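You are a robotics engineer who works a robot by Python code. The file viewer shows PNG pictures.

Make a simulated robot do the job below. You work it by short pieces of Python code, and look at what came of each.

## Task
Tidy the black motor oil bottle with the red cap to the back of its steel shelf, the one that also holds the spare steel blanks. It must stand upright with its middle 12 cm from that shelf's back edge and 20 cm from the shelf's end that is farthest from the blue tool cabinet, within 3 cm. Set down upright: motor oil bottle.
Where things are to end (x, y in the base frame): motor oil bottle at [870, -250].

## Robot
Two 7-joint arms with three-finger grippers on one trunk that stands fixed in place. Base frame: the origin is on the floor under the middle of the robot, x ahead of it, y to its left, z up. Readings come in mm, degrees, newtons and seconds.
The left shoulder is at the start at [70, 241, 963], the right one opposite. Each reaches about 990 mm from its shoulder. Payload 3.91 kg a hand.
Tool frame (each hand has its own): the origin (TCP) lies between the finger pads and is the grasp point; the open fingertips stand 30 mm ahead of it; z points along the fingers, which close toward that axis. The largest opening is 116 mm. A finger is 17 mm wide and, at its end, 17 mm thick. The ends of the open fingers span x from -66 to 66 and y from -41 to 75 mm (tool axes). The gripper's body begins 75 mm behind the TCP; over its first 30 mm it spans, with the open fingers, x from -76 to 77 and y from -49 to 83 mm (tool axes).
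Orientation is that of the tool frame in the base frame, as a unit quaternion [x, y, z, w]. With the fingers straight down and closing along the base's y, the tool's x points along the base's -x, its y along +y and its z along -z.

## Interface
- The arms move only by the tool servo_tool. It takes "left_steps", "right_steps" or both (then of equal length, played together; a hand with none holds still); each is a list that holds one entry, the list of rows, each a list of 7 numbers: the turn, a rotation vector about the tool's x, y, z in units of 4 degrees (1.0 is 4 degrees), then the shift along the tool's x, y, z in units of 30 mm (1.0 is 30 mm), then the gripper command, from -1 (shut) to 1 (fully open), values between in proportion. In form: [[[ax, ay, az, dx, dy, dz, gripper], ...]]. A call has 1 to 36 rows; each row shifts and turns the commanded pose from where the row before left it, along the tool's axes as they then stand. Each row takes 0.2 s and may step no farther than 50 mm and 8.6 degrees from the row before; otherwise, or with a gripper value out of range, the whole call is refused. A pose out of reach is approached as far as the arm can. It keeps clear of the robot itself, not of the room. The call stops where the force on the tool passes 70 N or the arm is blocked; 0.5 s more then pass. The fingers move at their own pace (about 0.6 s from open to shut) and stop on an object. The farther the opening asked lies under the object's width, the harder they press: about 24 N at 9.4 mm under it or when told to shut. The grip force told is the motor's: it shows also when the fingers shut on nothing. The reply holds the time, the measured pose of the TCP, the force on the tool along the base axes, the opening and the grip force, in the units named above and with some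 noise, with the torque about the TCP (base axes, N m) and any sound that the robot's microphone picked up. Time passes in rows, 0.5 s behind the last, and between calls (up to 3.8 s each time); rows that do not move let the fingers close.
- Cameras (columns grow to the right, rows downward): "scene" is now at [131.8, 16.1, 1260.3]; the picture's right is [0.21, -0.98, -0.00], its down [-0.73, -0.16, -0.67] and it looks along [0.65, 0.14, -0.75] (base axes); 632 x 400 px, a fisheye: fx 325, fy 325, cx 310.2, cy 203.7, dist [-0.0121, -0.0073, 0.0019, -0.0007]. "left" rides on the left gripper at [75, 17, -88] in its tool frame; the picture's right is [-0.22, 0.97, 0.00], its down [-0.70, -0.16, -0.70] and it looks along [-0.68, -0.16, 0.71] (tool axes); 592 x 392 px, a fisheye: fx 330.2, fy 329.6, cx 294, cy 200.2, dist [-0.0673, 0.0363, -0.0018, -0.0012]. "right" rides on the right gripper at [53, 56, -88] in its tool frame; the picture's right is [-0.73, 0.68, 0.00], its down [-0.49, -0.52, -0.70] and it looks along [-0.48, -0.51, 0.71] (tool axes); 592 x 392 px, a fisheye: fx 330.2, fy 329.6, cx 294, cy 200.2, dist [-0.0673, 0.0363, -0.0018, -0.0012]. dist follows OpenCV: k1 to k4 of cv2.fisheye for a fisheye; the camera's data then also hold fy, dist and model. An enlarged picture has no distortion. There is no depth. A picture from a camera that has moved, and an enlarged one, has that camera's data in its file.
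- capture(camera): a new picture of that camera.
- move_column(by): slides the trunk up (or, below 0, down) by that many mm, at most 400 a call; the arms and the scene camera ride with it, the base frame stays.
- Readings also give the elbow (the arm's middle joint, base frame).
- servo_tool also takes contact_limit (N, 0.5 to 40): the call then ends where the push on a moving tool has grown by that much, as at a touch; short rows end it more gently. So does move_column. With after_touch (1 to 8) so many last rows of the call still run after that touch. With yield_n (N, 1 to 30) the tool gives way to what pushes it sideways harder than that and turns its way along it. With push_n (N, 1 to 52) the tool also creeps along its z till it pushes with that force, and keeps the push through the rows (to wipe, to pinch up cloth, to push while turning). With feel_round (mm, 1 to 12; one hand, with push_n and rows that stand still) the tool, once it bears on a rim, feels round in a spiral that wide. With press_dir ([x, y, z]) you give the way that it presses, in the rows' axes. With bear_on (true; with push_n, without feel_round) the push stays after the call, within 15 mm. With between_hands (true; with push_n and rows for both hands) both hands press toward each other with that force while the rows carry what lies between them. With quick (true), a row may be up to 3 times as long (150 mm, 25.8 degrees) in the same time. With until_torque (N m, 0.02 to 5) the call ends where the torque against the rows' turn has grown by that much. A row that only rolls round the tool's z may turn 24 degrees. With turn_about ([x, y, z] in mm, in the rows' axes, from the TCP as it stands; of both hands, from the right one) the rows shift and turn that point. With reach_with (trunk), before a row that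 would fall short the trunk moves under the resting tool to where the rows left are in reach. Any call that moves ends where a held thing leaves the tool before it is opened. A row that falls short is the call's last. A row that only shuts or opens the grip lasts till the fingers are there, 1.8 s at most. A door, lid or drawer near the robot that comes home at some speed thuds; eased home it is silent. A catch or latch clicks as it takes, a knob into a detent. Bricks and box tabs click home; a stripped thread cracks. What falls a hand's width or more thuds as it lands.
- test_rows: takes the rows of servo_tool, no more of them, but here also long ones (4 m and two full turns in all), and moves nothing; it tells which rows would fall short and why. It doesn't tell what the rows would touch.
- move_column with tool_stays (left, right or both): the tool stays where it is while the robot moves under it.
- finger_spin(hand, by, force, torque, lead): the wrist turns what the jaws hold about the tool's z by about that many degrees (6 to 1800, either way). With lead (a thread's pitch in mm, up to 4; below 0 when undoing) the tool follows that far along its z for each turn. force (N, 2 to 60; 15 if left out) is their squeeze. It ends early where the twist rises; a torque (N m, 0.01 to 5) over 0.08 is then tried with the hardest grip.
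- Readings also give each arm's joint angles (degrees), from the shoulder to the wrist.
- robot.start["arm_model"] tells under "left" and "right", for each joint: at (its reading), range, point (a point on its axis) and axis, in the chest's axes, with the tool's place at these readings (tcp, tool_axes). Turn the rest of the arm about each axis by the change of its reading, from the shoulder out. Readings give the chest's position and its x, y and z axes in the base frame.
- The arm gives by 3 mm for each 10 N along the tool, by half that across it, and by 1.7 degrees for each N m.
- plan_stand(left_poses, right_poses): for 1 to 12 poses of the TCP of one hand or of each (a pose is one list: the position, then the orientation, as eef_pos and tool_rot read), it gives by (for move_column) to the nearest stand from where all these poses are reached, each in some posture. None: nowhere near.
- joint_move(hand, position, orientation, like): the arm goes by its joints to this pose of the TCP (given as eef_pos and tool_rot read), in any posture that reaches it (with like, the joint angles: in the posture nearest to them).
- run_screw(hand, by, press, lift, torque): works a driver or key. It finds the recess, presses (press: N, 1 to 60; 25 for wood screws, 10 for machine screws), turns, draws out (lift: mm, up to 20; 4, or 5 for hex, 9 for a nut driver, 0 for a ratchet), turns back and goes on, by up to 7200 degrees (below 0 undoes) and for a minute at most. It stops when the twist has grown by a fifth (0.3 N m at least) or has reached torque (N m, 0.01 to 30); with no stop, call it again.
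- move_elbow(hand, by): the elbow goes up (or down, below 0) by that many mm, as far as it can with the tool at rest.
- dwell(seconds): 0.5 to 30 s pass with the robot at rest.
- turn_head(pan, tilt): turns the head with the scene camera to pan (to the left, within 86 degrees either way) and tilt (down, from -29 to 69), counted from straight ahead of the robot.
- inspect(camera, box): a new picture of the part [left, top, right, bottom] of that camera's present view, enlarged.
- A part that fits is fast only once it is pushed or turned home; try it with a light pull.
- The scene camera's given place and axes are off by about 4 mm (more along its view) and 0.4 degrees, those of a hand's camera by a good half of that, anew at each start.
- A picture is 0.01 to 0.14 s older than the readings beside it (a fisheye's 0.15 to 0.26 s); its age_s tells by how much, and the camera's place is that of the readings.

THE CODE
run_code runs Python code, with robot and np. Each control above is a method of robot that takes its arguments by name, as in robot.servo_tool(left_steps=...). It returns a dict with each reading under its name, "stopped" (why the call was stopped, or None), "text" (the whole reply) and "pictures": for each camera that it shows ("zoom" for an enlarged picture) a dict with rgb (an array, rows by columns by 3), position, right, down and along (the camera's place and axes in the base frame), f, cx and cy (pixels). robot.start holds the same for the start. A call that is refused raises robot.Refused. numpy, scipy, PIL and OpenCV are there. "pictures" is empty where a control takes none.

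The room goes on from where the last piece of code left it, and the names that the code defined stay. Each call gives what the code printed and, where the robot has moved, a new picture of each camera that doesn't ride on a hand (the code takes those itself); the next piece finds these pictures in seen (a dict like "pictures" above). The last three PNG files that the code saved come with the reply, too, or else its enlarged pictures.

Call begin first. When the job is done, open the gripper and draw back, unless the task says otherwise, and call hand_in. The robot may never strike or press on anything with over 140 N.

Request:
begin()

```text
The code runs in /workdir/runs/start0.
clock: 0.0
left_eef_pos: [433.9, 19.4, 943.6]
left_tool_rot: [-0.001, 1.0, 0.0, 0.0]
left_ft_force: [-0.8, 0.0, 0.4]
left_moment: [0.0, 0.01, 0.01]
left_opening: 115.9
left_finger_force: 0.0
left_joint angles: [136.1, 28.7, 73.2, 113.6, 99.1, 98.9, -134.2]
left_elbow: [312.6, 390.2, 1202.0]
right_eef_pos: [469.7, -402.7, 890.1]
right_tool_rot: [0.0, 1.0, 0.0, -0.001]
right_ft_force: [-0.2, 0.3, -0.7]
right_moment: [-0.03, -0.01, 0.03]
right_opening: 115.9
right_finger_force: 0.0
right_joint angles: [170.0, 1.2, -23.4, 116.6, 20.6, -62.8, -8.5]
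right_elbow: [165.4, -260.4, 1323.2]
trunk travel left (down, up): [-500.0, 340.0]
chest position: [2.0, 0.4, 961.4]
chest axes: [[1.0, 0.0, -0.0032], [0.0, 1.0, 0.0005], [0.0032, -0.0005, 1.0]]
head pan, tilt: [12.2, 48.1]
at 0 s; pictures: scene
```

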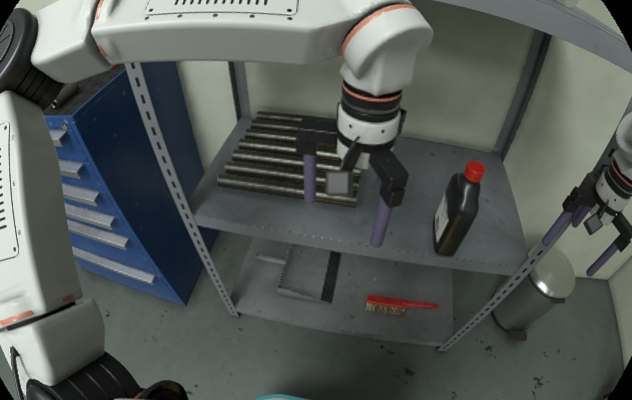

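```python
import json
from PIL import Image
s=robot.start
for k,v in s.items():
    if k!='pictures': print(k, v)
def save(p,name,scale=1):
    im=Image.fromarray(np.asarray(p['rgb']).astype(np.uint8))
    if scale!=1: im=im.resize((int(im.width*scale),int(im.height*scale)),Image.LANCZOS)
    im.save(name)
def info(p): return {k:v for k,v in p.items() if k!='rgb'}
P={}
for c in ['scene','left','right']:
    r=robot.capture(camera=c)
    P[c]=r['pictures'][c]
    print(info(P[c]))
    save(P[c],c+'.png',2)
```

```text
stopped None
text clock: 0.0
left_eef_pos: [433.9, 19.4, 943.6]
left_tool_rot: [-0.001, 1.0, 0.0, 0.0]
left_ft_force: [-0.8, 0.0, 0.4]
left_moment: [0.0, 0.01, 0.01]
left_opening: 115.9
left_finger_force: 0.0
left_joint angles: [136.1, 28.7, 73.2, 113.6, 99.1, 98.9, -134.2]
left_elbow: [312.6, 390.2, 1202.0]
right_eef_pos: [469.7, -402.7, 890.1]
right_tool_rot: [0.0, 1.0, 0.0, -0.001]
right_ft_force: [-0.2, 0.3, -0.7]
right_moment: [-0.03, -0.01, 0.03]
right_opening: 115.9
right_finger_force: 0.0
right_joint angles: [170.0, 1.2, -23.4, 116.6, 20.6, -62.8, -8.5]
right_elbow: [165.4, -260.4, 1323.2]
trunk travel left (down, up): [-500.0, 340.0]
chest position: [2.0, 0.4, 961.4]
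chest axes: [[1.0, 0.0, -0.0032], [0.0, 1.0, 0.0005], [0.0032, -0.0005, 1.0]]
head pan, tilt: [12.2, 48.1]
clock 0.0
left_eef_pos [433.9, 19.4, 943.6]
left_tool_rot [-0.001, 1.0, 0.0, 0.0]
left_ft_force [-0.8, 0.0, 0.4]
left_moment [0.0, 0.01, 0.01]
left_opening 115.9
left_finger_force 0.0
left_joint angles [136.1, 28.7, 73.2, 113.6, 99.1, 98.9, -134.2]
left_elbow [312.6, 390.2, 1202.0]
right_eef_pos [469.7, -402.7, 890.1]
right_tool_rot [0.0, 1.0, 0.0, -0.001]
right_ft_force [-0.2, 0.3, -0.7]
right_moment [-0.03, -0.01, 0.03]
right_opening 115.9
right_finger_force 0.0
right_joint angles [170.0, 1.2, -23.4, 116.6, 20.6, -62.8, -8.5]
right_elbow [165.4, -260.4, 1323.2]
trunk travel left (down, up) [-500.0, 340.0]
chest position [2.0, 0.4, 961.4]
chest axes [[1.0, 0.0, -0.0032], [0.0, 1.0, 0.0005], [0.0032, -0.0005, 1.0]]
head pan, tilt [12.2, 48.1]
arm_model {'left': {'at': [136.07, 28.69, 73.19, 113.57, 99.08, 98.91, -134.22], 'range': [[-66.0, 170.0], [-23.0, 147.0], [-147.0, 147.0], [2.0, 144.0], [-164.0, 164.0], [-164.0, 164.0], [-172.0, 172.0]], 'point': [[66.9, 165.6, 0.5], [66.9, 241.5, 0.5], [134.3, 294.8, 70.8], [308.6, 392.0, 239.2], [363.5, 275.4, 243.4], [427.1, 20.4, 208.4], [427.5, 20.4, 153.4]], 'axis': [[0.0, -1.0, 0.0005], [-0.7224, 0.0003, 0.6915], [-0.6066, -0.4804, -0.6334], [0.5955, 0.2533, -0.7624], [-0.2401, 0.9617, 0.1319], [0.6168, 0.605, 0.5036], [-0.0061, 0.0007, 1.0]], 'slides': [False, False, False, False, False, False, False], 'tcp': [428.5, 20.3, -16.6], 'tool_axes': [[-1.0, -0.0012, -0.0061], [-0.0012, 1.0, -0.0007], [0.0061, -0.0007, -1.0]]}, 'right': {'at': [169.95, 1.24, -23.45, 116.59, 20.59, -62.8, -8.47], 'range': [[-66.0, 170.0], [-23.0, 147.0], [-147.0, 147.0], [2.0, 144.0], [-164.0, 164.0], [-164.0, 164.0], [-172.0, 172.0]], 'point':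 [[66.9, -164.6, 0.7], [66.9, -240.5, 0.7], [85.9, -242.9, 110.1], [159.6, -261.3, 359.9], [268.9, -310.9, 312.7], [462.5, -402.7, 156.6], [462.8, -402.8, 101.6]], 'axis': [[0.0, -1.0, 0.0005], [0.9852, -0.0001, -0.1713], [0.1712, -0.0211, 0.985], [0.3954, 0.9172, -0.0491], [0.7303, -0.3463, -0.5888], [-0.1249, -0.8567, -0.5004], [0.0054, -0.0005, -1.0]], 'slides': [False, False, False, False, False, False, False], 'tcp': [463.7, -402.8, -68.4], 'tool_axes': [[-1.0, 0.0001, -0.0054], [0.0001, 1.0, -0.0005], [0.0054, -0.0005, -1.0]]}}
{'position': array([ 131.8,   16.1, 1260.3]), 'right': array([ 0.2105, -0.9776, -0.0012]), 'down': array([-0.7298, -0.1563, -0.6656]), 'along': array([ 0.6505,  0.1409, -0.7463]), 'f': 325.0, 'cx': 310.2, 'cy': 203.7, 'fy': 325.0, 'dist': array([-0.0121, -0.0073,  0.0019, -0.0007]), 'model': 'fisheye', 'age_s': 0.234}
{'position': array([ 360.3,   37.4, 1030.9]), 'right': array([ 0.2213,  0.9752, -0.0018]), 'down': array([ 0.6975, -0.157 ,  0.6992]), 'along': array([ 0.6815, -0.156 , -0.715 ]), 'f': 330.2, 'cx': 294.0, 'cy': 200.2, 'fy': 329.6, 'dist': array([-0.0673,  0.0363, -0.0018, -0.0012]), 'model': 'fisheye', 'age_s': 0.252}
{'position': array([ 417.8, -347.6,  977.2]), 'right': array([0.7304, 0.683 , 0.0008]), 'down': array([ 0.4881, -0.5227,  0.699 ]), 'along': array([ 0.4779, -0.5101, -0.7151]), 'f': 330.2, 'cx': 294.0, 'cy': 200.2, 'fy': 329.6, 'dist': array([-0.0673,  0.0363, -0.0018, -0.0012]), 'model': 'fisheye', 'age_s': 0.206}
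at 0 s; pictures: scene.png, left.png, right.png
```

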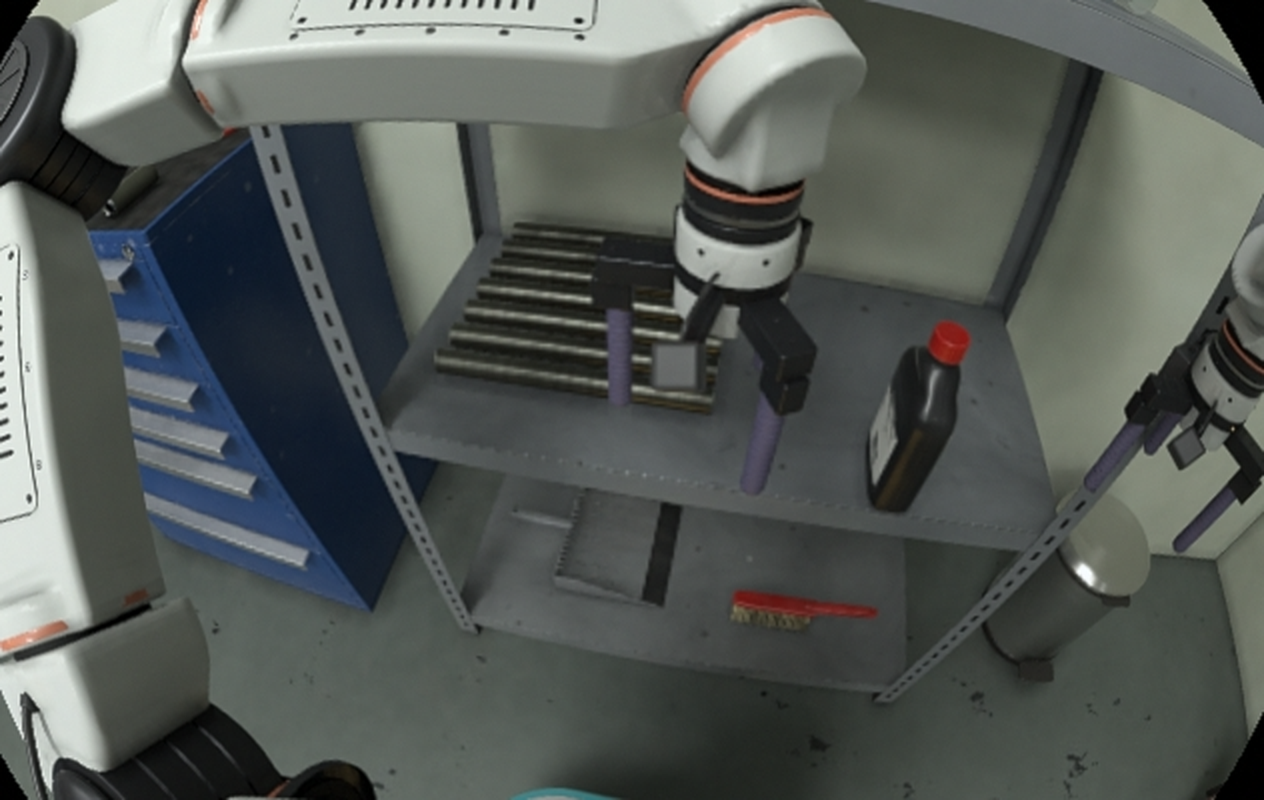

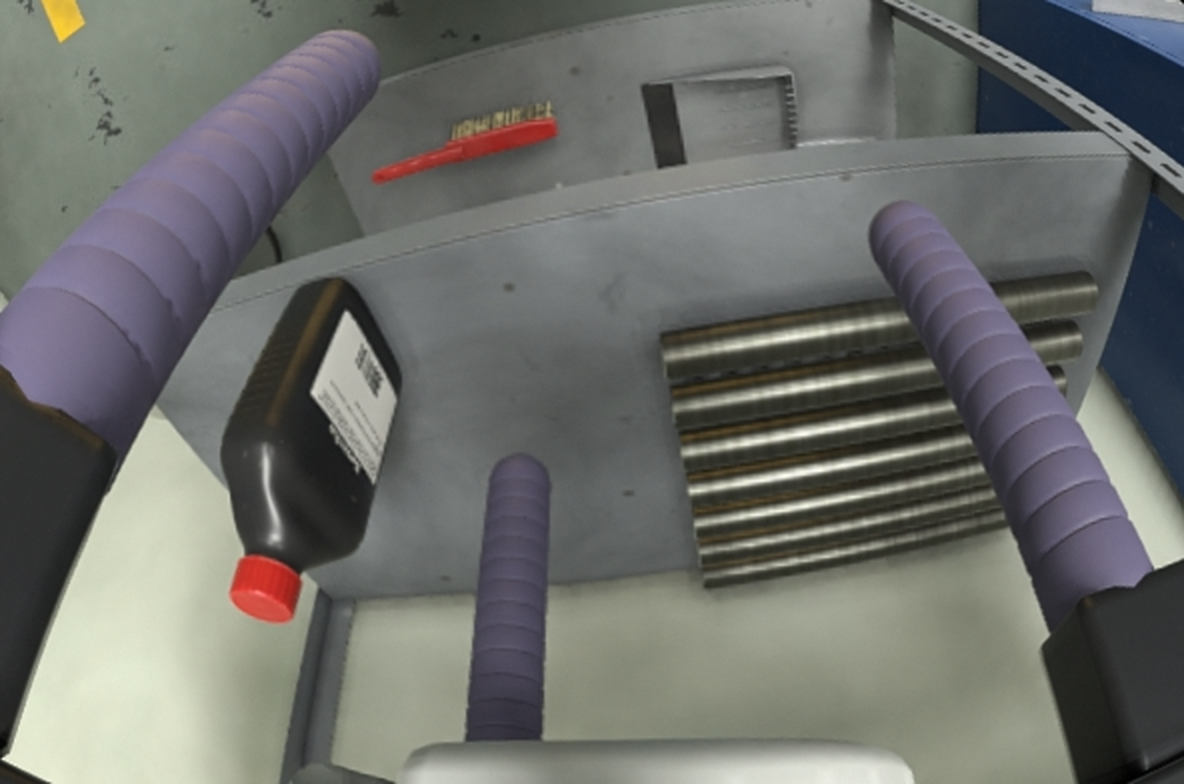

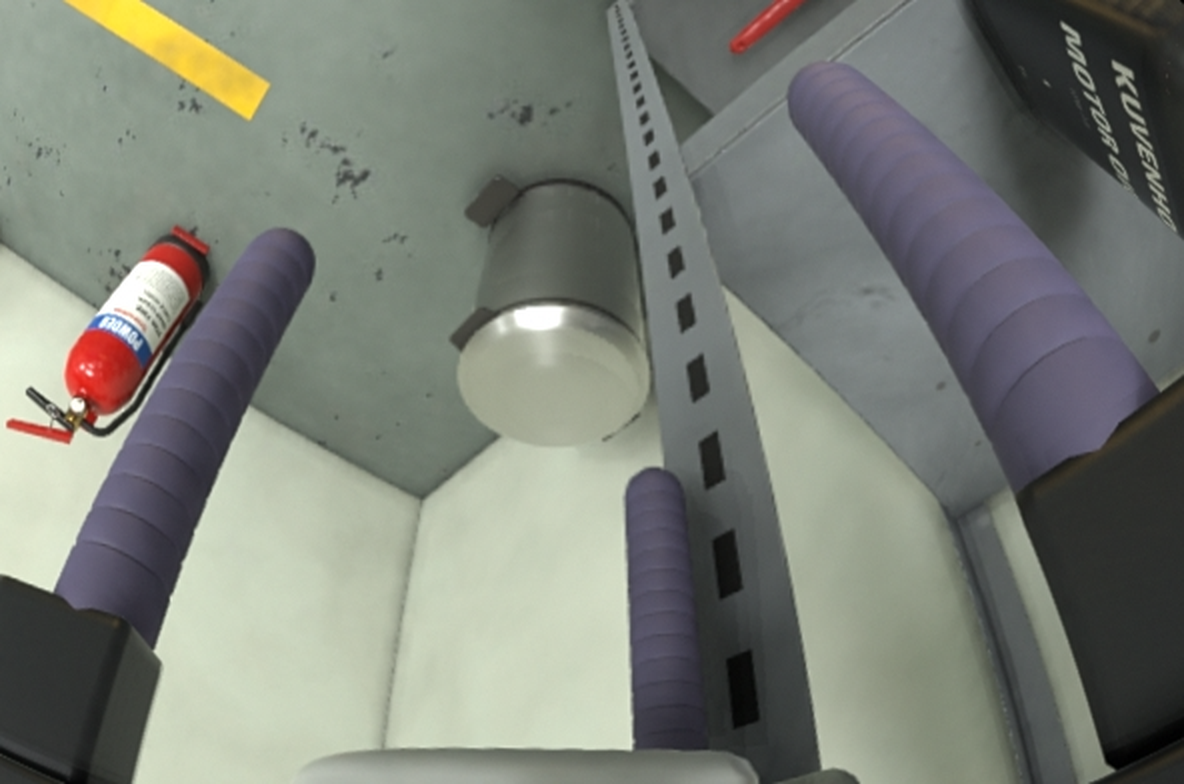

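```python
import cv2
from scipy.spatial.transform import Rotation as Rot
np.set_printoptions(precision=1,suppress=True)
def ray(p,u,v):
    fy=p.get('fy',p['f'])
    x=(u-p['cx'])/p['f']; y=(v-p['cy'])/fy
    if p.get('model')=='fisheye':
        rd=np.hypot(x,y); k=p['dist']; th=rd
        for _ in range(30):
            f=th*(1+k[0]*th**2+k[1]*th**4+k[2]*th**6+k[3]*th**8)-rd
            df=1+3*k[0]*th**2+5*k[1]*th**4+7*k[2]*th**6+9*k[3]*th**8
            th-=f/df
        d=np.array([np.sin(th)*x/max(rd,1e-9),np.sin(th)*y/max(rd,1e-9),np.cos(th)])
    else:
        d=np.array([x,y,1.]); d/=np.linalg.norm(d)
    w=d[0]*np.array(p['right'])+d[1]*np.array(p['down'])+d[2]*np.array(p['along'])
    return np.array(p['position'],float),w/np.linalg.norm(w)
def proj(p,X):
    d=np.array(X,float)-p['position']
    x,y,z=d@p['right'],d@p['down'],d@p['along']
    fy=p.get('fy',p['f'])
    if p.get('model')=='fisheye':
        r=np.hypot(x,y); th=np.arctan2(r,z); k=p['dist']
        rd=th*(1+k[0]*th**2+k[1]*th**4+k[2]*th**6+k[3]*th**8)
        return np.array([p['cx']+p['f']*rd*x/max(r,1e-9),p['cy']+fy*rd*y/max(r,1e-9)])
    return np.array([p['cx']+p['f']*x/z,p['cy']+fy*y/z])
def tri(*rays):
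    A=np.zeros((3,3));b=np.zeros(3)
    for o,d in rays:
        M=np.eye(3)-np.outer(d,d);A+=M;b+=M@o
    X=np.linalg.solve(A,b)
    return X,[round(float(np.linalg.norm(np.cross(X-o,d))),1) for o,d in rays]
def onz(r,z):
    o,d=r; return o+d*(z-o[2])/d[2]
def onx(r,x):
    o,d=r; return o+d*(x-o[0])/d[0]
print('cap',tri(ray(P['scene'],950/2,337/2),ray(P['left'],264/2,600/2)))
print('front-left corner',tri(ray(P['scene'],392/2,429/2),ray(P['left'],1130/2,152/2)))
print('front-right corner',tri(ray(P['scene'],1042/2,530/2),ray(P['right'],690/2,178/2)))
print('back-right corner',tri(ray(P['scene'],1003/2,315/2),ray(P['right'],955/2,520/2),ray(P['left'],325/2,595/2)))
print('blank front right',tri(ray(P['scene'],712/2,404/2),ray(P['left'],664/2,350/2)))
r=robot.turn_head(pan=-15,tilt=20)
P['s1']=robot.capture(camera='scene')['pictures']['scene']; save(P['s1'],'s1.png',2)
r=robot.turn_head(pan=-20,tilt=42)
P['s2']=robot.capture(camera='scene')['pictures']['scene']; save(P['s2'],'s2.png',2)
print(info(P['s1']),info(P['s2']))
```

```text
cap (array([ 613. , -202.9,  883.8]), [1.1, 1.1])
front-left corner (array([527.8, 374.1, 701.7]), [1.7, 1.7])
front-right corner (array([ 554.5, -413.5,  671.7]), [2.9, 2.9])
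back-right corner (array([ 973.1, -442.1,  671.6]), [0.9, 5.4, 5.7])
blank front right (array([644.9,  21.2, 699.6]), [3.7, 3.7])
{'position': array([ 145.3,  -24.9, 1303.4]), 'right': array([-0.3, -1. ,  0. ]), 'down': array([-0.3,  0.1, -0.9]), 'along': array([ 0.9, -0.2, -0.3]), 'f': 325.0, 'cx': 310.2, 'cy': 203.7, 'fy': 325.0, 'dist': array([-0., -0.,  0., -0.]), 'model': 'fisheye', 'age_s': 0.235} {'position': array([ 133.6,  -29.5, 1269.1]), 'right': array([-0.3, -0.9,  0. ]), 'down': array([-0.6,  0.2, -0.7]), 'along': array([ 0.7, -0.3, -0.7]), 'f': 325.0, 'cx': 310.2, 'cy': 203.7, 'fy': 325.0, 'dist': array([-0., -0.,  0., -0.]), 'model': 'fisheye', 'age_s': 0.232}
at 3 s; pictures: scene, s1.png, s2.png
```

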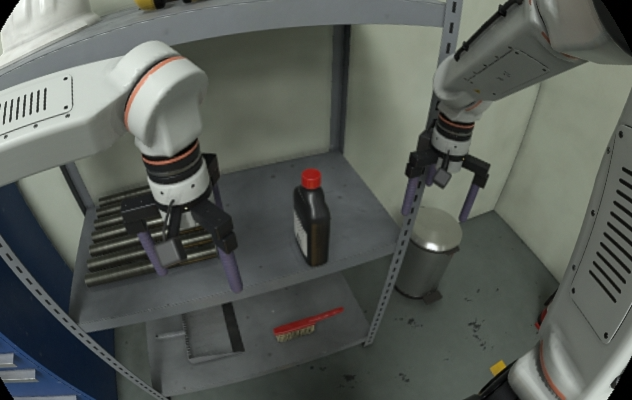

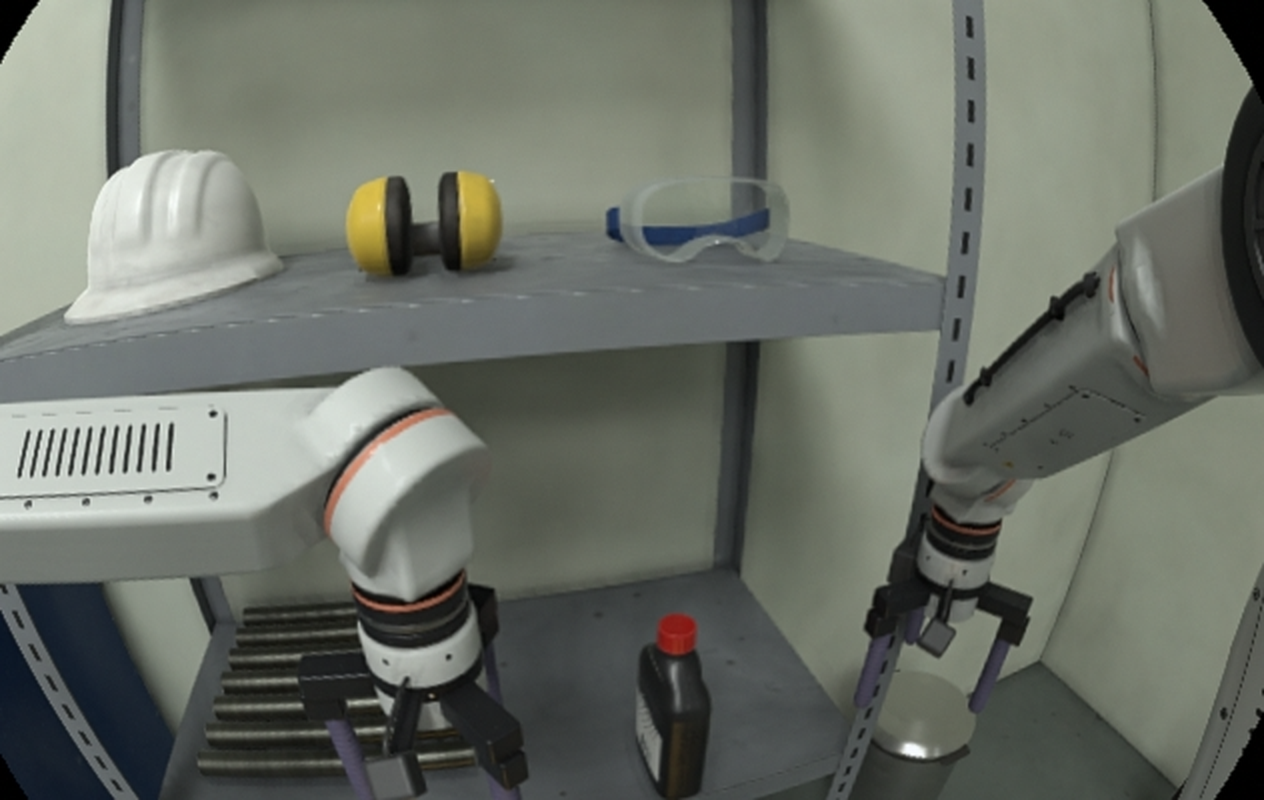

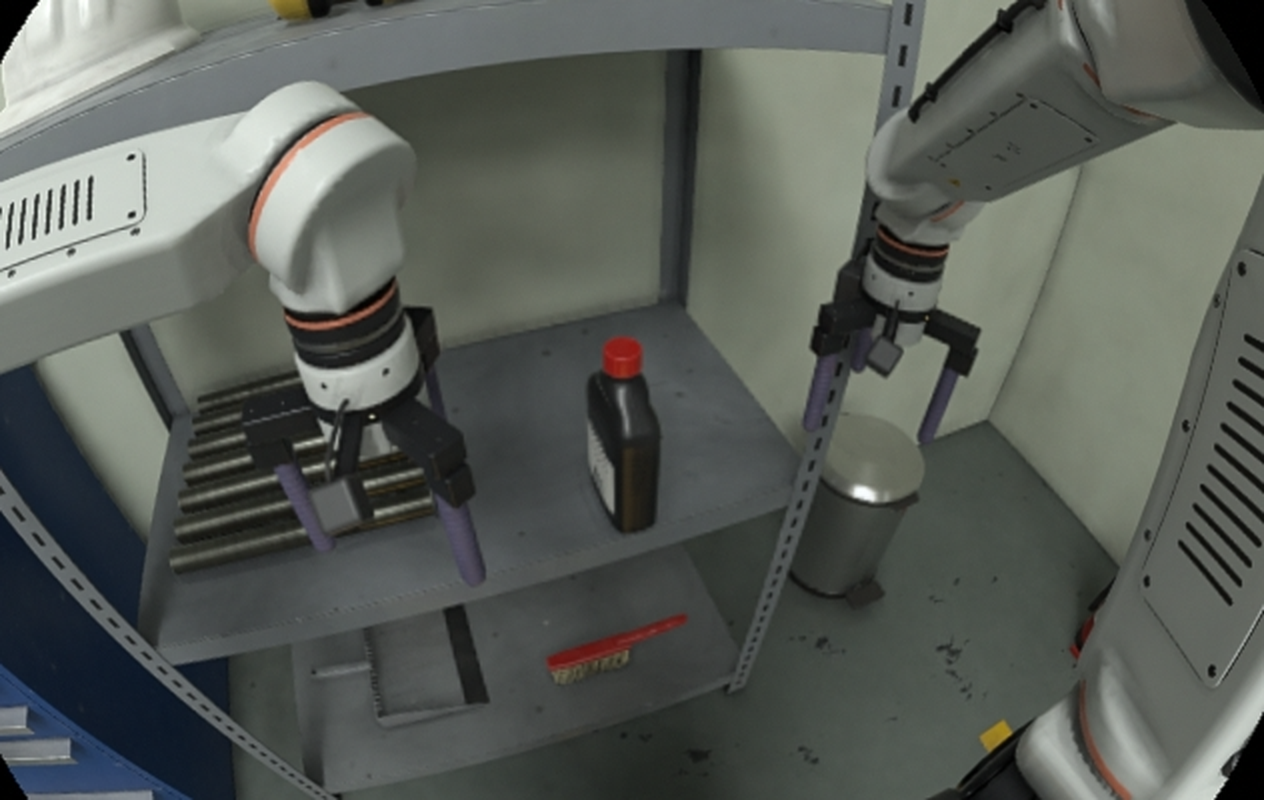

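```python
np.set_printoptions(precision=3,suppress=True)
r=robot.inspect(camera='scene',box=[250,155,380,285]); P['z1']=r['pictures']['zoom']; save(P['z1'],'z1.png'); print(info(P['z1']),P['z1']['rgb'].shape)
r=robot.inspect(camera='left',box=[70,125,250,325]); P['z2']=r['pictures']['zoom']; save(P['z2'],'z2.png'); print(info(P['z2']),P['z2']['rgb'].shape)
r=robot.inspect(camera='right',box=[440,0,592,150]); P['z3']=r['pictures']['zoom']; save(P['z3'],'z3.png'); print(info(P['z3']),P['z3']['rgb'].shape)
```

```text
{'position': array([ 133.6,  -29.5, 1269.1]), 'right': array([-0.342, -0.94 ,  0.001]), 'down': array([-0.63 ,  0.229, -0.742]), 'along': array([ 0.697, -0.254, -0.67 ]), 'f': 1522.7, 'cx': 291.7, 'cy': 234.9, 'age_s': 0.232} (632, 632, 3)
{'position': array([ 360.2,   37.6, 1031.2]), 'right': array([ 0.221,  0.975, -0.002]), 'down': array([ 0.698, -0.157,  0.698]), 'along': array([ 0.681, -0.156, -0.716]), 'f': 749.5, 'cx': 683.1, 'cy': 215.8, 'age_s': 0.25} (592, 592, 3)
{'position': array([ 417.7, -347.3,  977.2]), 'right': array([0.73 , 0.683, 0.   ]), 'down': array([ 0.489, -0.523,  0.698]), 'along': array([ 0.477, -0.51 , -0.716]), 'f': 299.4, 'cx': -50.2, 'cy': 641.8, 'age_s': 0.204} (592, 592, 3)
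at 3 s; pictures: z1.png, z2.png, z3.png
```

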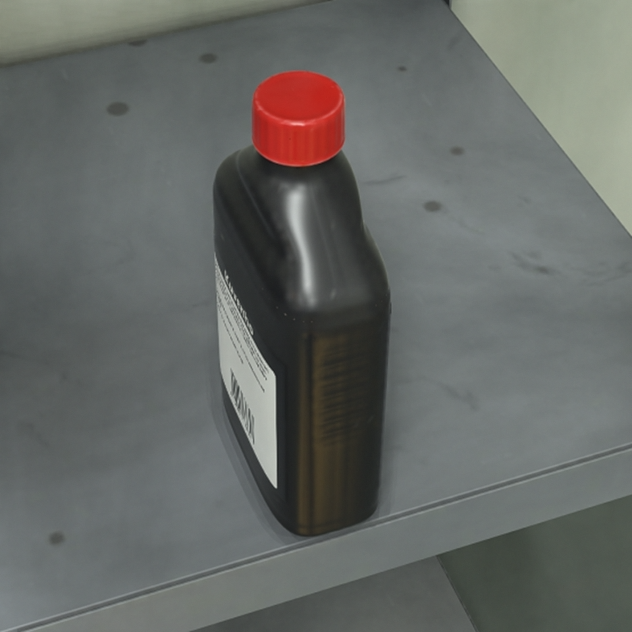

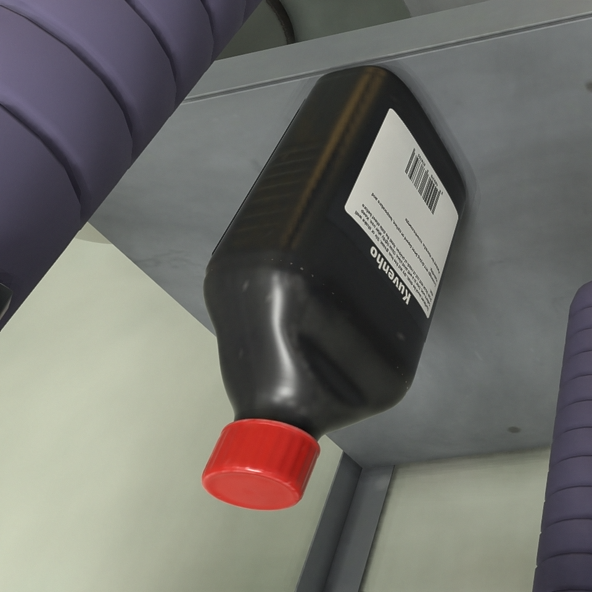

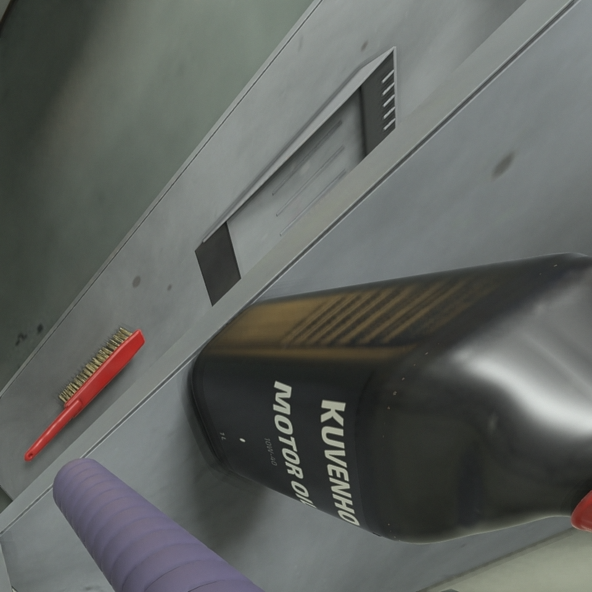

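```python
np.set_printoptions(precision=1,suppress=True)
z1,z2,z3=P['z1'],P['z2'],P['z3']
print('cap top',tri(ray(z1,298,96),ray(z2,253,489)))
print('label near bottom',tri(ray(z1,277,489),ray(z2,391,108)))
print('label near top',tri(ray(z1,274,374),ray(z2,344,209)))
print('label far top',tri(ray(z1,215,253),ray(z2,428,318)))
print('label far bottom',tri(ray(z1,220,375),ray(z2,458,215)))
print('spot front',tri(ray(z1,56,538),ray(z3,503,164),ray(P['left'],509/2,287/2)))
print('spot back',tri(ray(z1,118,108),ray(z2,514,430)))
for zz in (670,675,680):
    print(zz)
    print(' front edge',[onz(ray(z1,*q),zz) for q in [(20,625),(630,447)]],[onz(ray(z2,*q),zz) for q in [(190,100),(590,33)]],[onz(ray(z3,*q),zz) for q in [(10,530),(575,3)]])
    print(' right edge',[onz(ray(z1,*q),zz) for q in [(450,10),(630,235)]])
    print(' back edge',[onz(ray(z1,*q),zz) for q in [(0,67),(330,3)]],[onz(ray(z2,*q),zz) for q in [(400,465),(548,448)]])
    print(' bottle base',[onz(ray(z1,*q),zz) for q in [(303,535),(340,530),(375,515),(280,520),(225,415)]],[onz(ray(z2,*q),zz) for q in [(325,72),(355,66),(385,68),(465,185)]],[onz(ray(z3,*q),zz) for q in [(195,365),(205,430),(225,465)]])
print('upper shelf front bottom', [onx(ray(P['s1'],u/2,v/2),545) for u,v in [(940,329),(600,348),(940,280),(600,288)]])
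print('right post',[onx(ray(P['s1'],u/2,v/2),540) for u,v in [(945,280),(978,280)]],[onx(ray(P['s2'],u/2,v/2),540) for u,v in [(790,500),(812,500)]])
```

```text
cap top (array([ 615.1, -207. ,  885. ]), [1.0, 1.0])
label near bottom (array([ 571.4, -181.3,  683.9]), [0.7, 0.7])
label near top (array([ 570.4, -180.1,  767.6]), [0.3, 0.3])
label far top (array([ 660. , -180.8,  764.6]), [1.0, 1.0])
label far bottom (array([ 655.9, -179.4,  683.2]), [1.9, 1.9])
spot front (array([597.4, -74. , 660.8]), [2.2, 1.3, 2.3])
spot back (array([ 753.2, -160.3,  788.9]), [1.7, 1.7])
670
 front edge [array([548.9, -48.6, 670. ]), array([ 546.7, -363. ,  670. ])] [array([ 547.8, -301.8,  670. ]), array([557.1, -59.6, 670. ])] [array([ 556.6, -403. ,  670. ]), array([551.4, -64.1, 670. ])]
 right edge [array([ 939.9, -440.9,  670. ]), array([ 688.8, -442.8,  670. ])]
 back edge [array([ 980.3, -130.1,  670. ]), array([ 976.8, -364.9,  670. ])] [array([ 980.5, -393.4,  670. ]), array([ 980.6, -237.5,  670. ])]
 bottle base [array([ 552. , -187.7,  670. ]), array([ 548.7, -205.5,  670. ]), array([ 551.3, -224.8,  670. ]), array([ 564.2, -180.3,  670. ]), array([ 637.4, -176.1,  670. ])] [array([ 547.9, -214. ,  670. ]), array([ 548. , -195.3,  670. ]), array([ 552.9, -179.4,  670. ]), array([ 645.5, -172.6,  670. ])] [array([ 558.4, -226.9,  670. ]), array([ 609.2, -234.9,  670. ]), array([ 652., -231.,  670.])]
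675
 front edge [array([545.4, -48.4, 675. ]), array([ 543.3, -360.2,  675. ])] [array([ 545.2, -297.1,  675. ]), array([554.4, -58.3, 675. ])] [array([ 554.4, -402.1,  675. ]), array([549.2, -68.7, 675. ])]
 right edge [array([ 933.1, -437.5,  675. ]), array([ 684.2, -439.4,  675. ])]
 back edge [array([ 973.2, -129.2,  675. ]), array([ 969.7, -362.1,  675. ])] [array([ 971.9, -387.5,  675. ]), array([ 972. , -233.7,  675. ])]
 bottle base [array([ 548.5, -186.4,  675. ]), array([ 545.2, -204. ,  675. ]), array([ 547.8, -223.2,  675. ]), array([ 560.6, -179. ,  675. ]), array([ 633.1, -174.8,  675. ])] [array([ 545.3, -210.5,  675. ]), array([ 545.4, -192.1,  675. ]), array([ 550.3, -176.4,  675. ]), array([ 641.6, -169.7,  675. ])] [array([ 556.2, -228.9,  675. ]), array([ 606.1, -236.7,  675. ]), array([ 648.1, -232.9,  675. ])]
680
 front edge [array([542. , -48.3, 680. ]), array([ 539.8, -357.4,  680. ])] [array([ 542.6, -292.4,  680. ]), array([551.7, -56.9, 680. ])] [array([ 552.1, -401.2,  680. ]), array([547.1, -73.3, 680. ])]
 right edge [array([ 926.4, -434.1,  680. ]), array([ 679.5, -435.9,  680. ])]
 back edge [array([ 966.1, -128.4,  680. ]), array([ 962.7, -359.3,  680. ])] [array([ 963.4, -381.5,  680. ]), array([ 963.5, -229.9,  680. ])]
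 bottle base [array([ 545.1, -185. ,  680. ]), array([ 541.8, -202.6,  680. ]), array([ 544.3, -221.6,  680. ]), array([ 557. , -177.8,  680. ]), array([ 628.9, -173.6,  680. ])] [array([ 542.7, -207. ,  680. ]), array([ 542.8, -188.9,  680. ]), array([ 547.6, -173.4,  680. ]), array([ 637.6, -166.8,  680. ])] [array([ 553.9, -230.9,  680. ]), array([ 603. , -238.6,  680. ]), array([ 644.3, -234.8,  680. ])]
upper shelf front bottom [array([ 545. , -407.5, 1193.5]), array([ 545. , -117.8, 1192.7]), array([ 545. , -401.1, 1235. ]), array([ 545. , -118.1, 1232.5])]
right post [array([ 540. , -402.2, 1236. ]), array([ 540. , -442.7, 1236.9])] [array([ 540. , -404.6,  651.2]), array([ 540. , -442.7,  634.2])]
at 3 s; pictures: none, as the robot has not moved
```

```python
AM=robot.start['arm_model']
def fk(hand,q,chest=None):
    m=AM[hand]; R=np.eye(3); t=np.zeros(3); pts=[]
    for i in range(7):
        p=np.array(m['point'][i]); a=np.array(m['axis'][i]); a=a/np.linalg.norm(a)
        pts.append(R@p+t)
        Ri=Rot.from_rotvec(a*np.radians(q[i]-m['at'][i])).as_matrix()
        t=R@(p-Ri@p)+t; R=R@Ri
    tcp=R@np.array(m['tcp'])+t; Rt=R@np.array(m['tool_axes']).T
    c=np.array([2.0,0.4,961.4]) if chest is None else np.array(chest)
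    C=np.array(robot.start['chest axes']).T
    return C@tcp+c, C@Rt, np.array([C@p+c for p in pts])
print(fk('right',robot.start['right_joint angles']))
def side(pitch,up=True,yaw=0):
    a=np.radians(pitch)
    z=np.array([np.cos(a),0,-np.sin(a)]); x=np.array([np.sin(a),0,np.cos(a)])
    if not up: x=-x
    R=np.c_[x,np.cross(z,x),z]
    return Rot.from_euler('z',yaw,degrees=True).as_matrix()@R
def quat(R): return Rot.from_matrix(R).as_quat().tolist()
for up in (True,False):
    R=side(15,up); q=quat(R)
    poses=[[490,-222,780]+q,[603,-222,750]+q,[860,-262,770]+q,[860,-262,750]+q]
    try:
        r=robot.plan_stand(right_poses=poses); print(up,r['text'])
    except Exception as e: print(e)
from scipy.optimize import least_squares
def ik(hand,pos,R,q0,chest=None,w=0.02):
    rg=np.array(AM[hand]['range'])
    q0=np.clip(np.array(q0,float),rg[:,0]+1,rg[:,1]-1)
    def f(q):
        p,Rt,_=fk(hand,q,chest)
        return np.r_[p-pos,200*Rot.from_matrix(Rt@R.T).as_rotvec(),w*(q-q0)]
    s=least_squares(f,q0,bounds=(rg[:,0],rg[:,1]))
    return s.x,np.linalg.norm(s.fun[:6])
rng=np.random.default_rng(0)
for up in (True,False):
    print('up',up)
    for k in range(12):
        rg=np.array(AM['right']['range']); q0=rng.uniform(rg[:,0],rg[:,1])
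        q,e=ik('right',np.array([490,-222,780]),side(15,up),q0)
        if e<2: print(q,fk('right',q)[2][3])
```

```text
(array([ 465.6, -402. ,  891.7]), array([[-1., -0.,  0.],
       [-0.,  1., -0.],
       [-0., -0., -1.]]), array([[  68.9, -164.2,  961.8],
       [  68.9, -240.1,  961.8],
       [  88.2, -242.5, 1071.1],
       [ 162.5, -260.8, 1320.8],
       [ 271.7, -310.3, 1273.3],
       [ 465. , -401.9, 1116.7],
       [ 465.2, -402. , 1061.7]]))
True by: 100.0
False by: 100.0
up True
up False
at 3 s; pictures: scene
```

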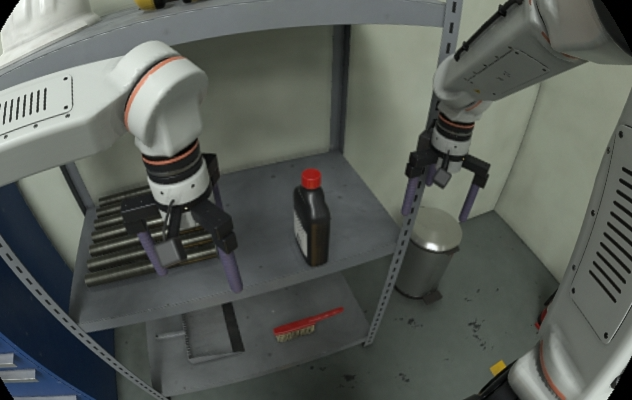

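```python
for dz in (100,180):
  ch=[2,0.4,961.4+dz]
  for up in (True,False):
    print('dz',dz,'up',up)
    seenq=[]
    for k in range(25):
        rg=np.array(AM['right']['range']); q0=rng.uniform(rg[:,0],rg[:,1])
        q,e=ik('right',np.array([490,-222,780]),side(15,up),q0,ch)
        if e<2 and all(np.abs(q-s).max()>35 for s in seenq):
            seenq.append(q)
            q2,e2=ik('right',np.array([603,-222,750]),side(15,up),q,ch)
            q3,e3=ik('right',np.array([730,-240,760]),side(15,up),q2,ch)
            q3,e3=ik('right',np.array([860,-262,750]),side(15,up),q3,ch)
            print(q,fk('right',q,ch)[2][3],'->',q3,round(e3,1),fk('right',q3,ch)[2][3])
```

```text
dz 100 up True
[ 117.6  -22.6   -2.5  143.1 -124.1 -120.4   60.7] [ 387.1  -99.  1191.6] -> [ 103.2  -15.7  -22.5   79.1 -162.3  -55.1   39.6] 0.0 [ 425.9 -152.1 1114.9]
[152.6 147.  -14.3 143.1 -43.6  53.6  36.9] [ -47.9 -434.9  767.7] -> [170.  147.   -5.4 112.5  -9.1  16.9  33.3] 222.8 [  46.6 -439.1  748.8]
[105.   48.7  23.4 143.1 -59.8 111.6  94.3] [ 322.  -509.6 1098.8] -> [ 94.8  32.5  42.6  79.1 -25.1  50.1 124.5] 0.0 [ 393.8 -420.2 1065.3]
[ 107.4   44.6   20.5  143.1 -164.  -114.    -7.8] [ 337.1 -491.9 1113.9] -> [ 105.1  -10.4  -15.6   79.1 -164.   -55.3   32.4] 0.1 [ 430.  -181.8 1126.7]
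[ 35.3  71.5  97.2 143.1 -59.9  87.1  73. ] [ 157.8 -580.9  943.5] -> [ 56.5  41.7 104.8  79.1 -25.   41.3  79.9] 0.0 [ 321.3 -463.1  905. ]
[ -9.3  60.1 143.9 143.  164.  -72.5 -78.8] [  62.6 -551.6  859.3] -> [ 49.   39.7 114.2  77.4 164.  -37.2 -77.5] 16.3 [ 306.9 -453.8  872.9]
[169.1 121.1 -34.2 143.  164.  -71.6 -80.6] [  56.2 -547.6  853.6] -> [ 170.   147.    -6.8  111.8  164.   -16.1 -124.1] 223.2 [  46.4 -438.4  748.4]
dz 100 up False
[ 107.4   44.7   20.6  143.1 -164.  -113.9  172. ] [ 336.6 -492.4 1113.8] -> [ 105.4   13.9   16.3   79.3 -164.   -54.7  172. ] 15.6 [ 425.6 -320.  1128. ]
[ 152.6  147.   -14.2  143.1  -43.6   53.5 -143. ] [ -48.1 -435.   767.8] -> [ 170.   147.    -5.4  112.4   -9.2   16.9 -146.6] 222.7 [  46.6 -439.1  748.8]
[153.1 145.4 -15.  143.  164.  -54.4  67.6] [ -43.4 -443.2  771.6] -> [170.  147.   -6.8 111.8 164.  -16.1  55.9] 223.2 [  46.4 -438.4  748.4]
[117.6 -23.   -2.6 143.1 -26.  120.2 -21.1] [ 386.4  -96.9 1191.2] -> [106.8  -0.6  -3.7  79.1 -16.7  55.3  -9.8] 0.0 [ 432.6 -238.6 1137.5]
[-12.   58.1 147.  143.1 163.9 -70.9  98.2] [  51.9 -544.9  850.1] -> [ 49.1  39.8 114.1  77.4 164.  -37.2 102.6] 16.3 [ 307.  -454.   873.2]
[ 117.8  -10.5    0.8  143.1 -128.4 -124.1 -128.7] [ 405.9 -172.4 1202.7] -> [ 104.7  -11.8  -17.3   79.1 -163.6  -55.3 -145.7] 0.0 [ 429.1 -174.  1124.1]
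[  55.1   71.2   76.8  143.1  -60.4   91.4 -103.5] [ 187.  -580.3  970.4] -> [ 67.7  42.7  87.6  79.1 -26.   43.7 -87.8] 0.0 [ 340.6 -467.   949. ]
dz 180 up True
[ 101.2   15.7    9.4  132.5 -142.8 -130.1   29.2] [ 426.  -335.2 1179.9] -> [  94.7   -3.8   -8.7   68.8 -164.   -56.9   24.1] 0.0 [ 439.9 -220.4 1140.3]
[100.1  21.4  11.9 132.5 -59.8 128.2 110.7] [ 416.1 -368.9 1171.3] -> [ 90.4  20.9  28.6  68.8 -28.3  53.4 142.3] 0.0 [ 420.3 -357.8 1115.6]
[ 151.2  147.   -18.2  132.5  147.9  -44.4 -103.4] [ -56.5 -433.2  850.1] -> [ 170.   147.    -9.1  106.8  164.   -14.1 -124.6] 224.1 [  46.1 -437.3  827.7]
[ 24.5  65.9 100.  132.5 159.1 -82.7 -52.9] [ 148.8 -564.9  980.1] -> [ 44.8  34.3 116.6  68.8 160.  -33.6 -78.4] 0.0 [ 306.1 -424.8  923.5]
[-17.8  50.3 147.  132.5 -63.6  60.1  67.1] [  18.5 -513.8  895.7] -> [ 34.   27.1 138.7  68.8 -32.4  27.6  63.6] 0.0 [ 278.9 -389.9  874.5]
[ 41.5  66.   81.8 132.5 -68.8  88.6  82.4] [ 184.7 -565.2 1004.1] -> [ 58.7  37.2  91.8  68.8 -37.8  39.8 101.6] 0.0 [ 338.2 -438.   979.7]
[-17.8  50.3 147.  132.5 148.7 -60.1 -80.6] [  18.4 -513.7  895.6] -> [ 35.6  28.7 135.1  68.8 160.9 -28.6 -97.8] 0.0 [ 283.2 -397.5  882.3]
dz 180 up False
[ 170.   123.5  -42.2  132.5  -65.5   66.6 -108.8] [  53.9 -536.5  918.2] -> [ 170.   147.    -8.5  107.1  -15.9   14.3 -138.7] 224.0 [  46.2 -437.6  827.9]
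[ 50.6  65.2  72.1 132.5 -68.9  91.7 -96.1] [ 204.3 -563.  1017.6] -> [ 63.7  37.1  83.3  68.8 -37.5  41.8 -73.2] 0.0 [ 349.4 -437.4  998.9]
[ 103.1   -4.     1.5  132.5 -127.4 -131.7 -130.2] [ 435.8 -213.3 1193.8] -> [  93.5   -9.1  -16.5   68.8 -160.8  -56.6 -149.1] 0.0 [ 437.  -190.6 1133.4]
[103.1  -7.4   0.2 132.5 -40.9 131.1 -42.7] [ 433.6 -192.1 1193.6] -> [ 94.6   9.1   9.6  68.8 -21.9  56.1 -22.4] 0.0 [ 436.6 -293.2 1139.4]
[ 27.3  66.1  97.  132.5 159.8 -83.7 128.4] [ 154.8 -565.4  984.3] -> [ 44.8  34.3 116.6  68.8 160.1 -33.6 101.7] 0.0 [ 306.2 -424.9  923.7]
[ -8.2  57.5 135.7 132.5 151.3 -67.9 109.1] [  60.9 -540.1  922.7] -> [ 39.3  31.5 127.2  68.8 160.1 -30.8  91.2] 0.0 [ 292.8 -411.3  899.8]
[ 95.2  36.4  20.3 132.5 -65.1 120.4 -78.9] [ 374.8 -450.9 1138.9] -> [ 86.9  25.8  38.1  68.8 -30.8  51.7 -44.7] 0.0 [ 409.1 -382.9 1097.9]
at 3 s; pictures: none, as the robot has not moved
```

```python
last={'r':robot.start}
def pose(hand,r=None):
    r=r or last['r']
    return np.array(r[hand+'_eef_pos'],float),Rot.from_quat(r[hand+'_tool_rot']).as_matrix()
def mkrows(p0,R0,p1,R1,g,step=25,dstep=5,n=None):
    p1=np.array(p1,float)
    rv=Rot.from_matrix(R0.T@R1).as_rotvec()
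    if n is None: n=max(1,int(np.ceil(max(np.linalg.norm(p1-p0)/step,np.degrees(np.linalg.norm(rv))/dstep))))
    rows=[];R=R0.copy()
    for i in range(n):
        d=R.T@((p1-p0)/n)
        rows.append([*(np.degrees(rv)/n/4),*(d/30),g])
        R=R@Rot.from_rotvec(rv/n).as_matrix()
    return [[float(x) for x in r] for r in rows]
def show(r,hand='right'):
    last['r']=r
    print('stopped:',r.get('stopped'),{k.replace(hand+'_',''):v for k,v in r.items() if k.startswith(hand) or k=='chest position' or 'sound' in k})
def go(hand,p1,R1=None,g=1,step=25,dstep=5,n=None,**kw):
    p0,R0=pose(hand)
    if R1 is None: R1=R0
    rows=mkrows(p0,R0,p1,R1,g,step,dstep,n)
    r=robot.servo_tool(**{hand+'_steps':[rows]},**kw); show(r,hand); return r
r=go('right',[360,-402.7,890],step=15,contact_limit=10)
print(r['text'])
```

```text
stopped: None {'eef_pos': [382.1, -403.6, 891.3], 'tool_rot': [0.0, 1.0, 0.0, -0.001], 'ft_force': [0.0, 0.8, -0.7], 'moment': [-0.02, -0.01, 0.01], 'opening': 115.9, 'finger_force': 0.0, 'joint angles': [169.9, -18.4, -38.4, 129.8, 43.1, -65.9, -34.0], 'elbow': [155.4, -144.9, 1308.2], 'right hand out of reach, approached as far as the arm can': "row 7 (row 7: the arm would meet the robot's body; short by 8.0 mm and 0.0 degrees)", "right joints allow a turn about the tool's z of": [0.0, -130.0], 'chest position': [1.8, 0.8, 961.2]}
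clock: 7.0
left_eef_pos: [434.6, 19.0, 943.6]
left_tool_rot: [-0.001, 1.0, 0.0, -0.001]
left_ft_force: [0.0, 0.1, 0.7]
left_moment: [-0.02, -0.01, -0.05]
left_opening: 115.9
left_finger_force: 0.0
left_joint angles: [136.1, 28.7, 73.2, 113.5, 99.1, 99.0, -134.3]
left_elbow: [311.9, 391.5, 1200.5]
right_eef_pos: [382.1, -403.6, 891.3]
right_tool_rot: [0.0, 1.0, 0.0, -0.001]
right_ft_force: [0.0, 0.8, -0.7]
right_moment: [-0.02, -0.01, 0.01]
right_opening: 115.9
right_finger_force: 0.0
right_joint angles: [169.9, -18.4, -38.4, 129.8, 43.1, -65.9, -34.0]
right_elbow: [155.4, -144.9, 1308.2]
right hand out of reach, approached as far as the arm can: row 7 (row 7: the arm would meet the robot's body; short by 8.0 mm and 0.0 degrees)
right joints allow a turn about the tool's z of: [0.0, -130.0]
trunk travel left (down, up): [-500.0, 340.0]
chest position: [1.8, 0.8, 961.2]
chest axes: [[1.0, 0.0, -0.003], [0.0, 1.0, 0.0], [0.003, 0.0, 1.0]]
head pan, tilt: [-20.0, 41.9]
at 7 s; pictures: scene
```

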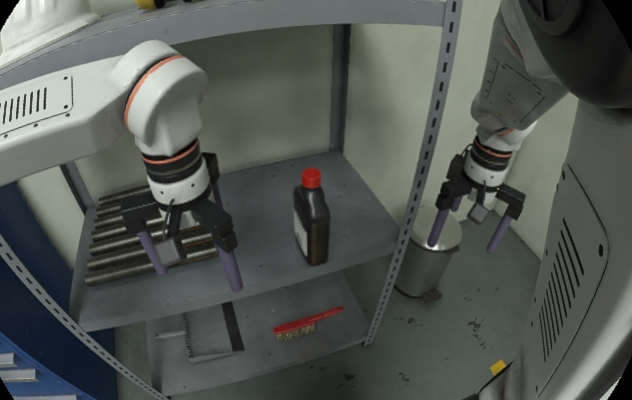

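```python
r=robot.move_column(by=180,contact_limit=10); show(r); show(r,'left')
P['s3']=robot.capture(camera='scene')['pictures']['scene']; save(P['s3'],'s3.png',2)
P['l3']=robot.capture(camera='left')['pictures']['left']; save(P['l3'],'l3.png',2)
P['r3']=robot.capture(camera='right')['pictures']['right']; save(P['r3'],'r3.png',2)
ch=r['chest position']; q0=np.array(r['right_joint angles'])
def sim(q0,q1,ch,n=10):
    for t in np.linspace(0,1,n+1):
        p,R,pts=fk('right',q0+(q1-q0)*t,ch)
        hp=np.array([p+R@np.array([x,y,z]) for x in(-77,77) for y in (-49,83) for z in (30,-105)])
        print(round(t,2),'tcp',p,'z',R[:,2].round(2),'elb',pts[3],'wr',pts[5],'hand xmax',hp[:,0].max().round(), 'ymax',hp[:,1].max().round())
q1,e=ik('right',np.array([430,-330,800]),side(25),[41.5,66,81.8,132.5,-68.8,88.6,82.4],ch); print(q1,e)
sim(q0,q1,ch)
```

```text
stopped: None {'eef_pos': [381.8, -403.5, 1071.5], 'tool_rot': [0.0, 1.0, 0.0, -0.001], 'ft_force': [-0.1, 0.0, 0.2], 'moment': [0.02, 0.0, -0.01], 'opening': 115.9, 'finger_force': 0.1, 'joint angles': [170.0, -18.5, -38.5, 129.8, 43.1, -66.2, -34.0], 'elbow': [157.8, -144.0, 1487.9], 'chest position': [4.0, 0.9, 1141.0]}
stopped: None {'eef_pos': [435.0, 19.3, 1122.7], 'tool_rot': [-0.001, 1.0, 0.0, -0.001], 'ft_force': [-0.1, -0.6, -0.2], 'moment': [0.0, -0.03, 0.03], 'opening': 115.9, 'finger_force': 0.1, 'joint angles': [136.2, 28.6, 73.2, 113.4, 99.3, 99.0, -134.4], 'elbow': [312.6, 389.4, 1378.0], 'chest position': [4.0, 0.9, 1141.0]}
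[ 40.7  92.2  81.6 142.8 -58.3  67.6  95.2] 0.01056393289246433
0.0 tcp [ 379.  -401.7 1073. ] z [ 0.  0. -1.] elb [ 158.  -141.4 1489. ] wr [ 379.  -401.7 1298. ] hand xmax 456.0 ymax -319.0
0.1 tcp [ 370.5 -366.2  945.5] z [-0.2  0.  -1. ] elb [ 241.4 -206.1 1469.8] wr [ 418.8 -375.5 1165. ] hand xmax 474.0 ymax -277.0
0.2 tcp [ 335.9 -306.8  839.4] z [-0.3  0.1 -0.9] elb [ 312.4 -271.2 1421.9] wr [ 413.2 -333.4 1049. ] hand xmax 456.0 ymax -212.0
0.3 tcp [ 292.1 -228.   766.1] z [-0.4  0.2 -0.9] elb [ 361.3 -334.9 1352.6] wr [ 380.4 -285.2  965. ] hand xmax 425.0 ymax -126.0
0.4 tcp [ 258.8 -141.8  730.4] z [-0.4  0.4 -0.8] elb [ 381.6 -395.7 1272.3] wr [ 339.9 -241.3  915.2] hand xmax 399.0 ymax -34.0
0.5 tcp [253.7 -67.4 726.1] z [-0.2  0.6 -0.7] elb [ 371.4 -451.9 1192.6] wr [ 305.7 -210.4  892. ] hand xmax 388.0 ymax 39.0
0.6 tcp [283.1 -27.1 738.2] z [ 0.   0.8 -0.7] elb [ 333.3 -502.2 1125.5] wr [ 282.9 -198.5  883.9] hand xmax 388.0 ymax 61.0
0.7 tcp [336.2 -37.8 750.7] z [ 0.3  0.8 -0.6] elb [ 273.9 -544.8 1080.7] wr [ 269.  -208.   881.5] hand xmax 425.0 ymax 43.0
0.8 tcp [ 390.3 -103.2  758. ] z [ 0.6  0.6 -0.6] elb [ 203.6 -578.1 1064.9] wr [ 257.7 -237.1  881. ] hand xmax 494.0 ymax -18.0
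0.9 tcp [ 423.8 -209.8  769.1] z [ 0.8  0.3 -0.5] elb [ 134.6 -600.5 1080.5] wr [ 243.6 -280.3  884. ] hand xmax 515.0 ymax -138.0
1.0 tcp [ 430. -330.  800.] z [ 0.9 -0.  -0.4] elb [  79.2 -610.7 1124.6] wr [ 226.1 -329.9  895.1] hand xmax 490.0 ymax -281.0
at 19 s; pictures: scene, s3.png, l3.png, r3.png
```

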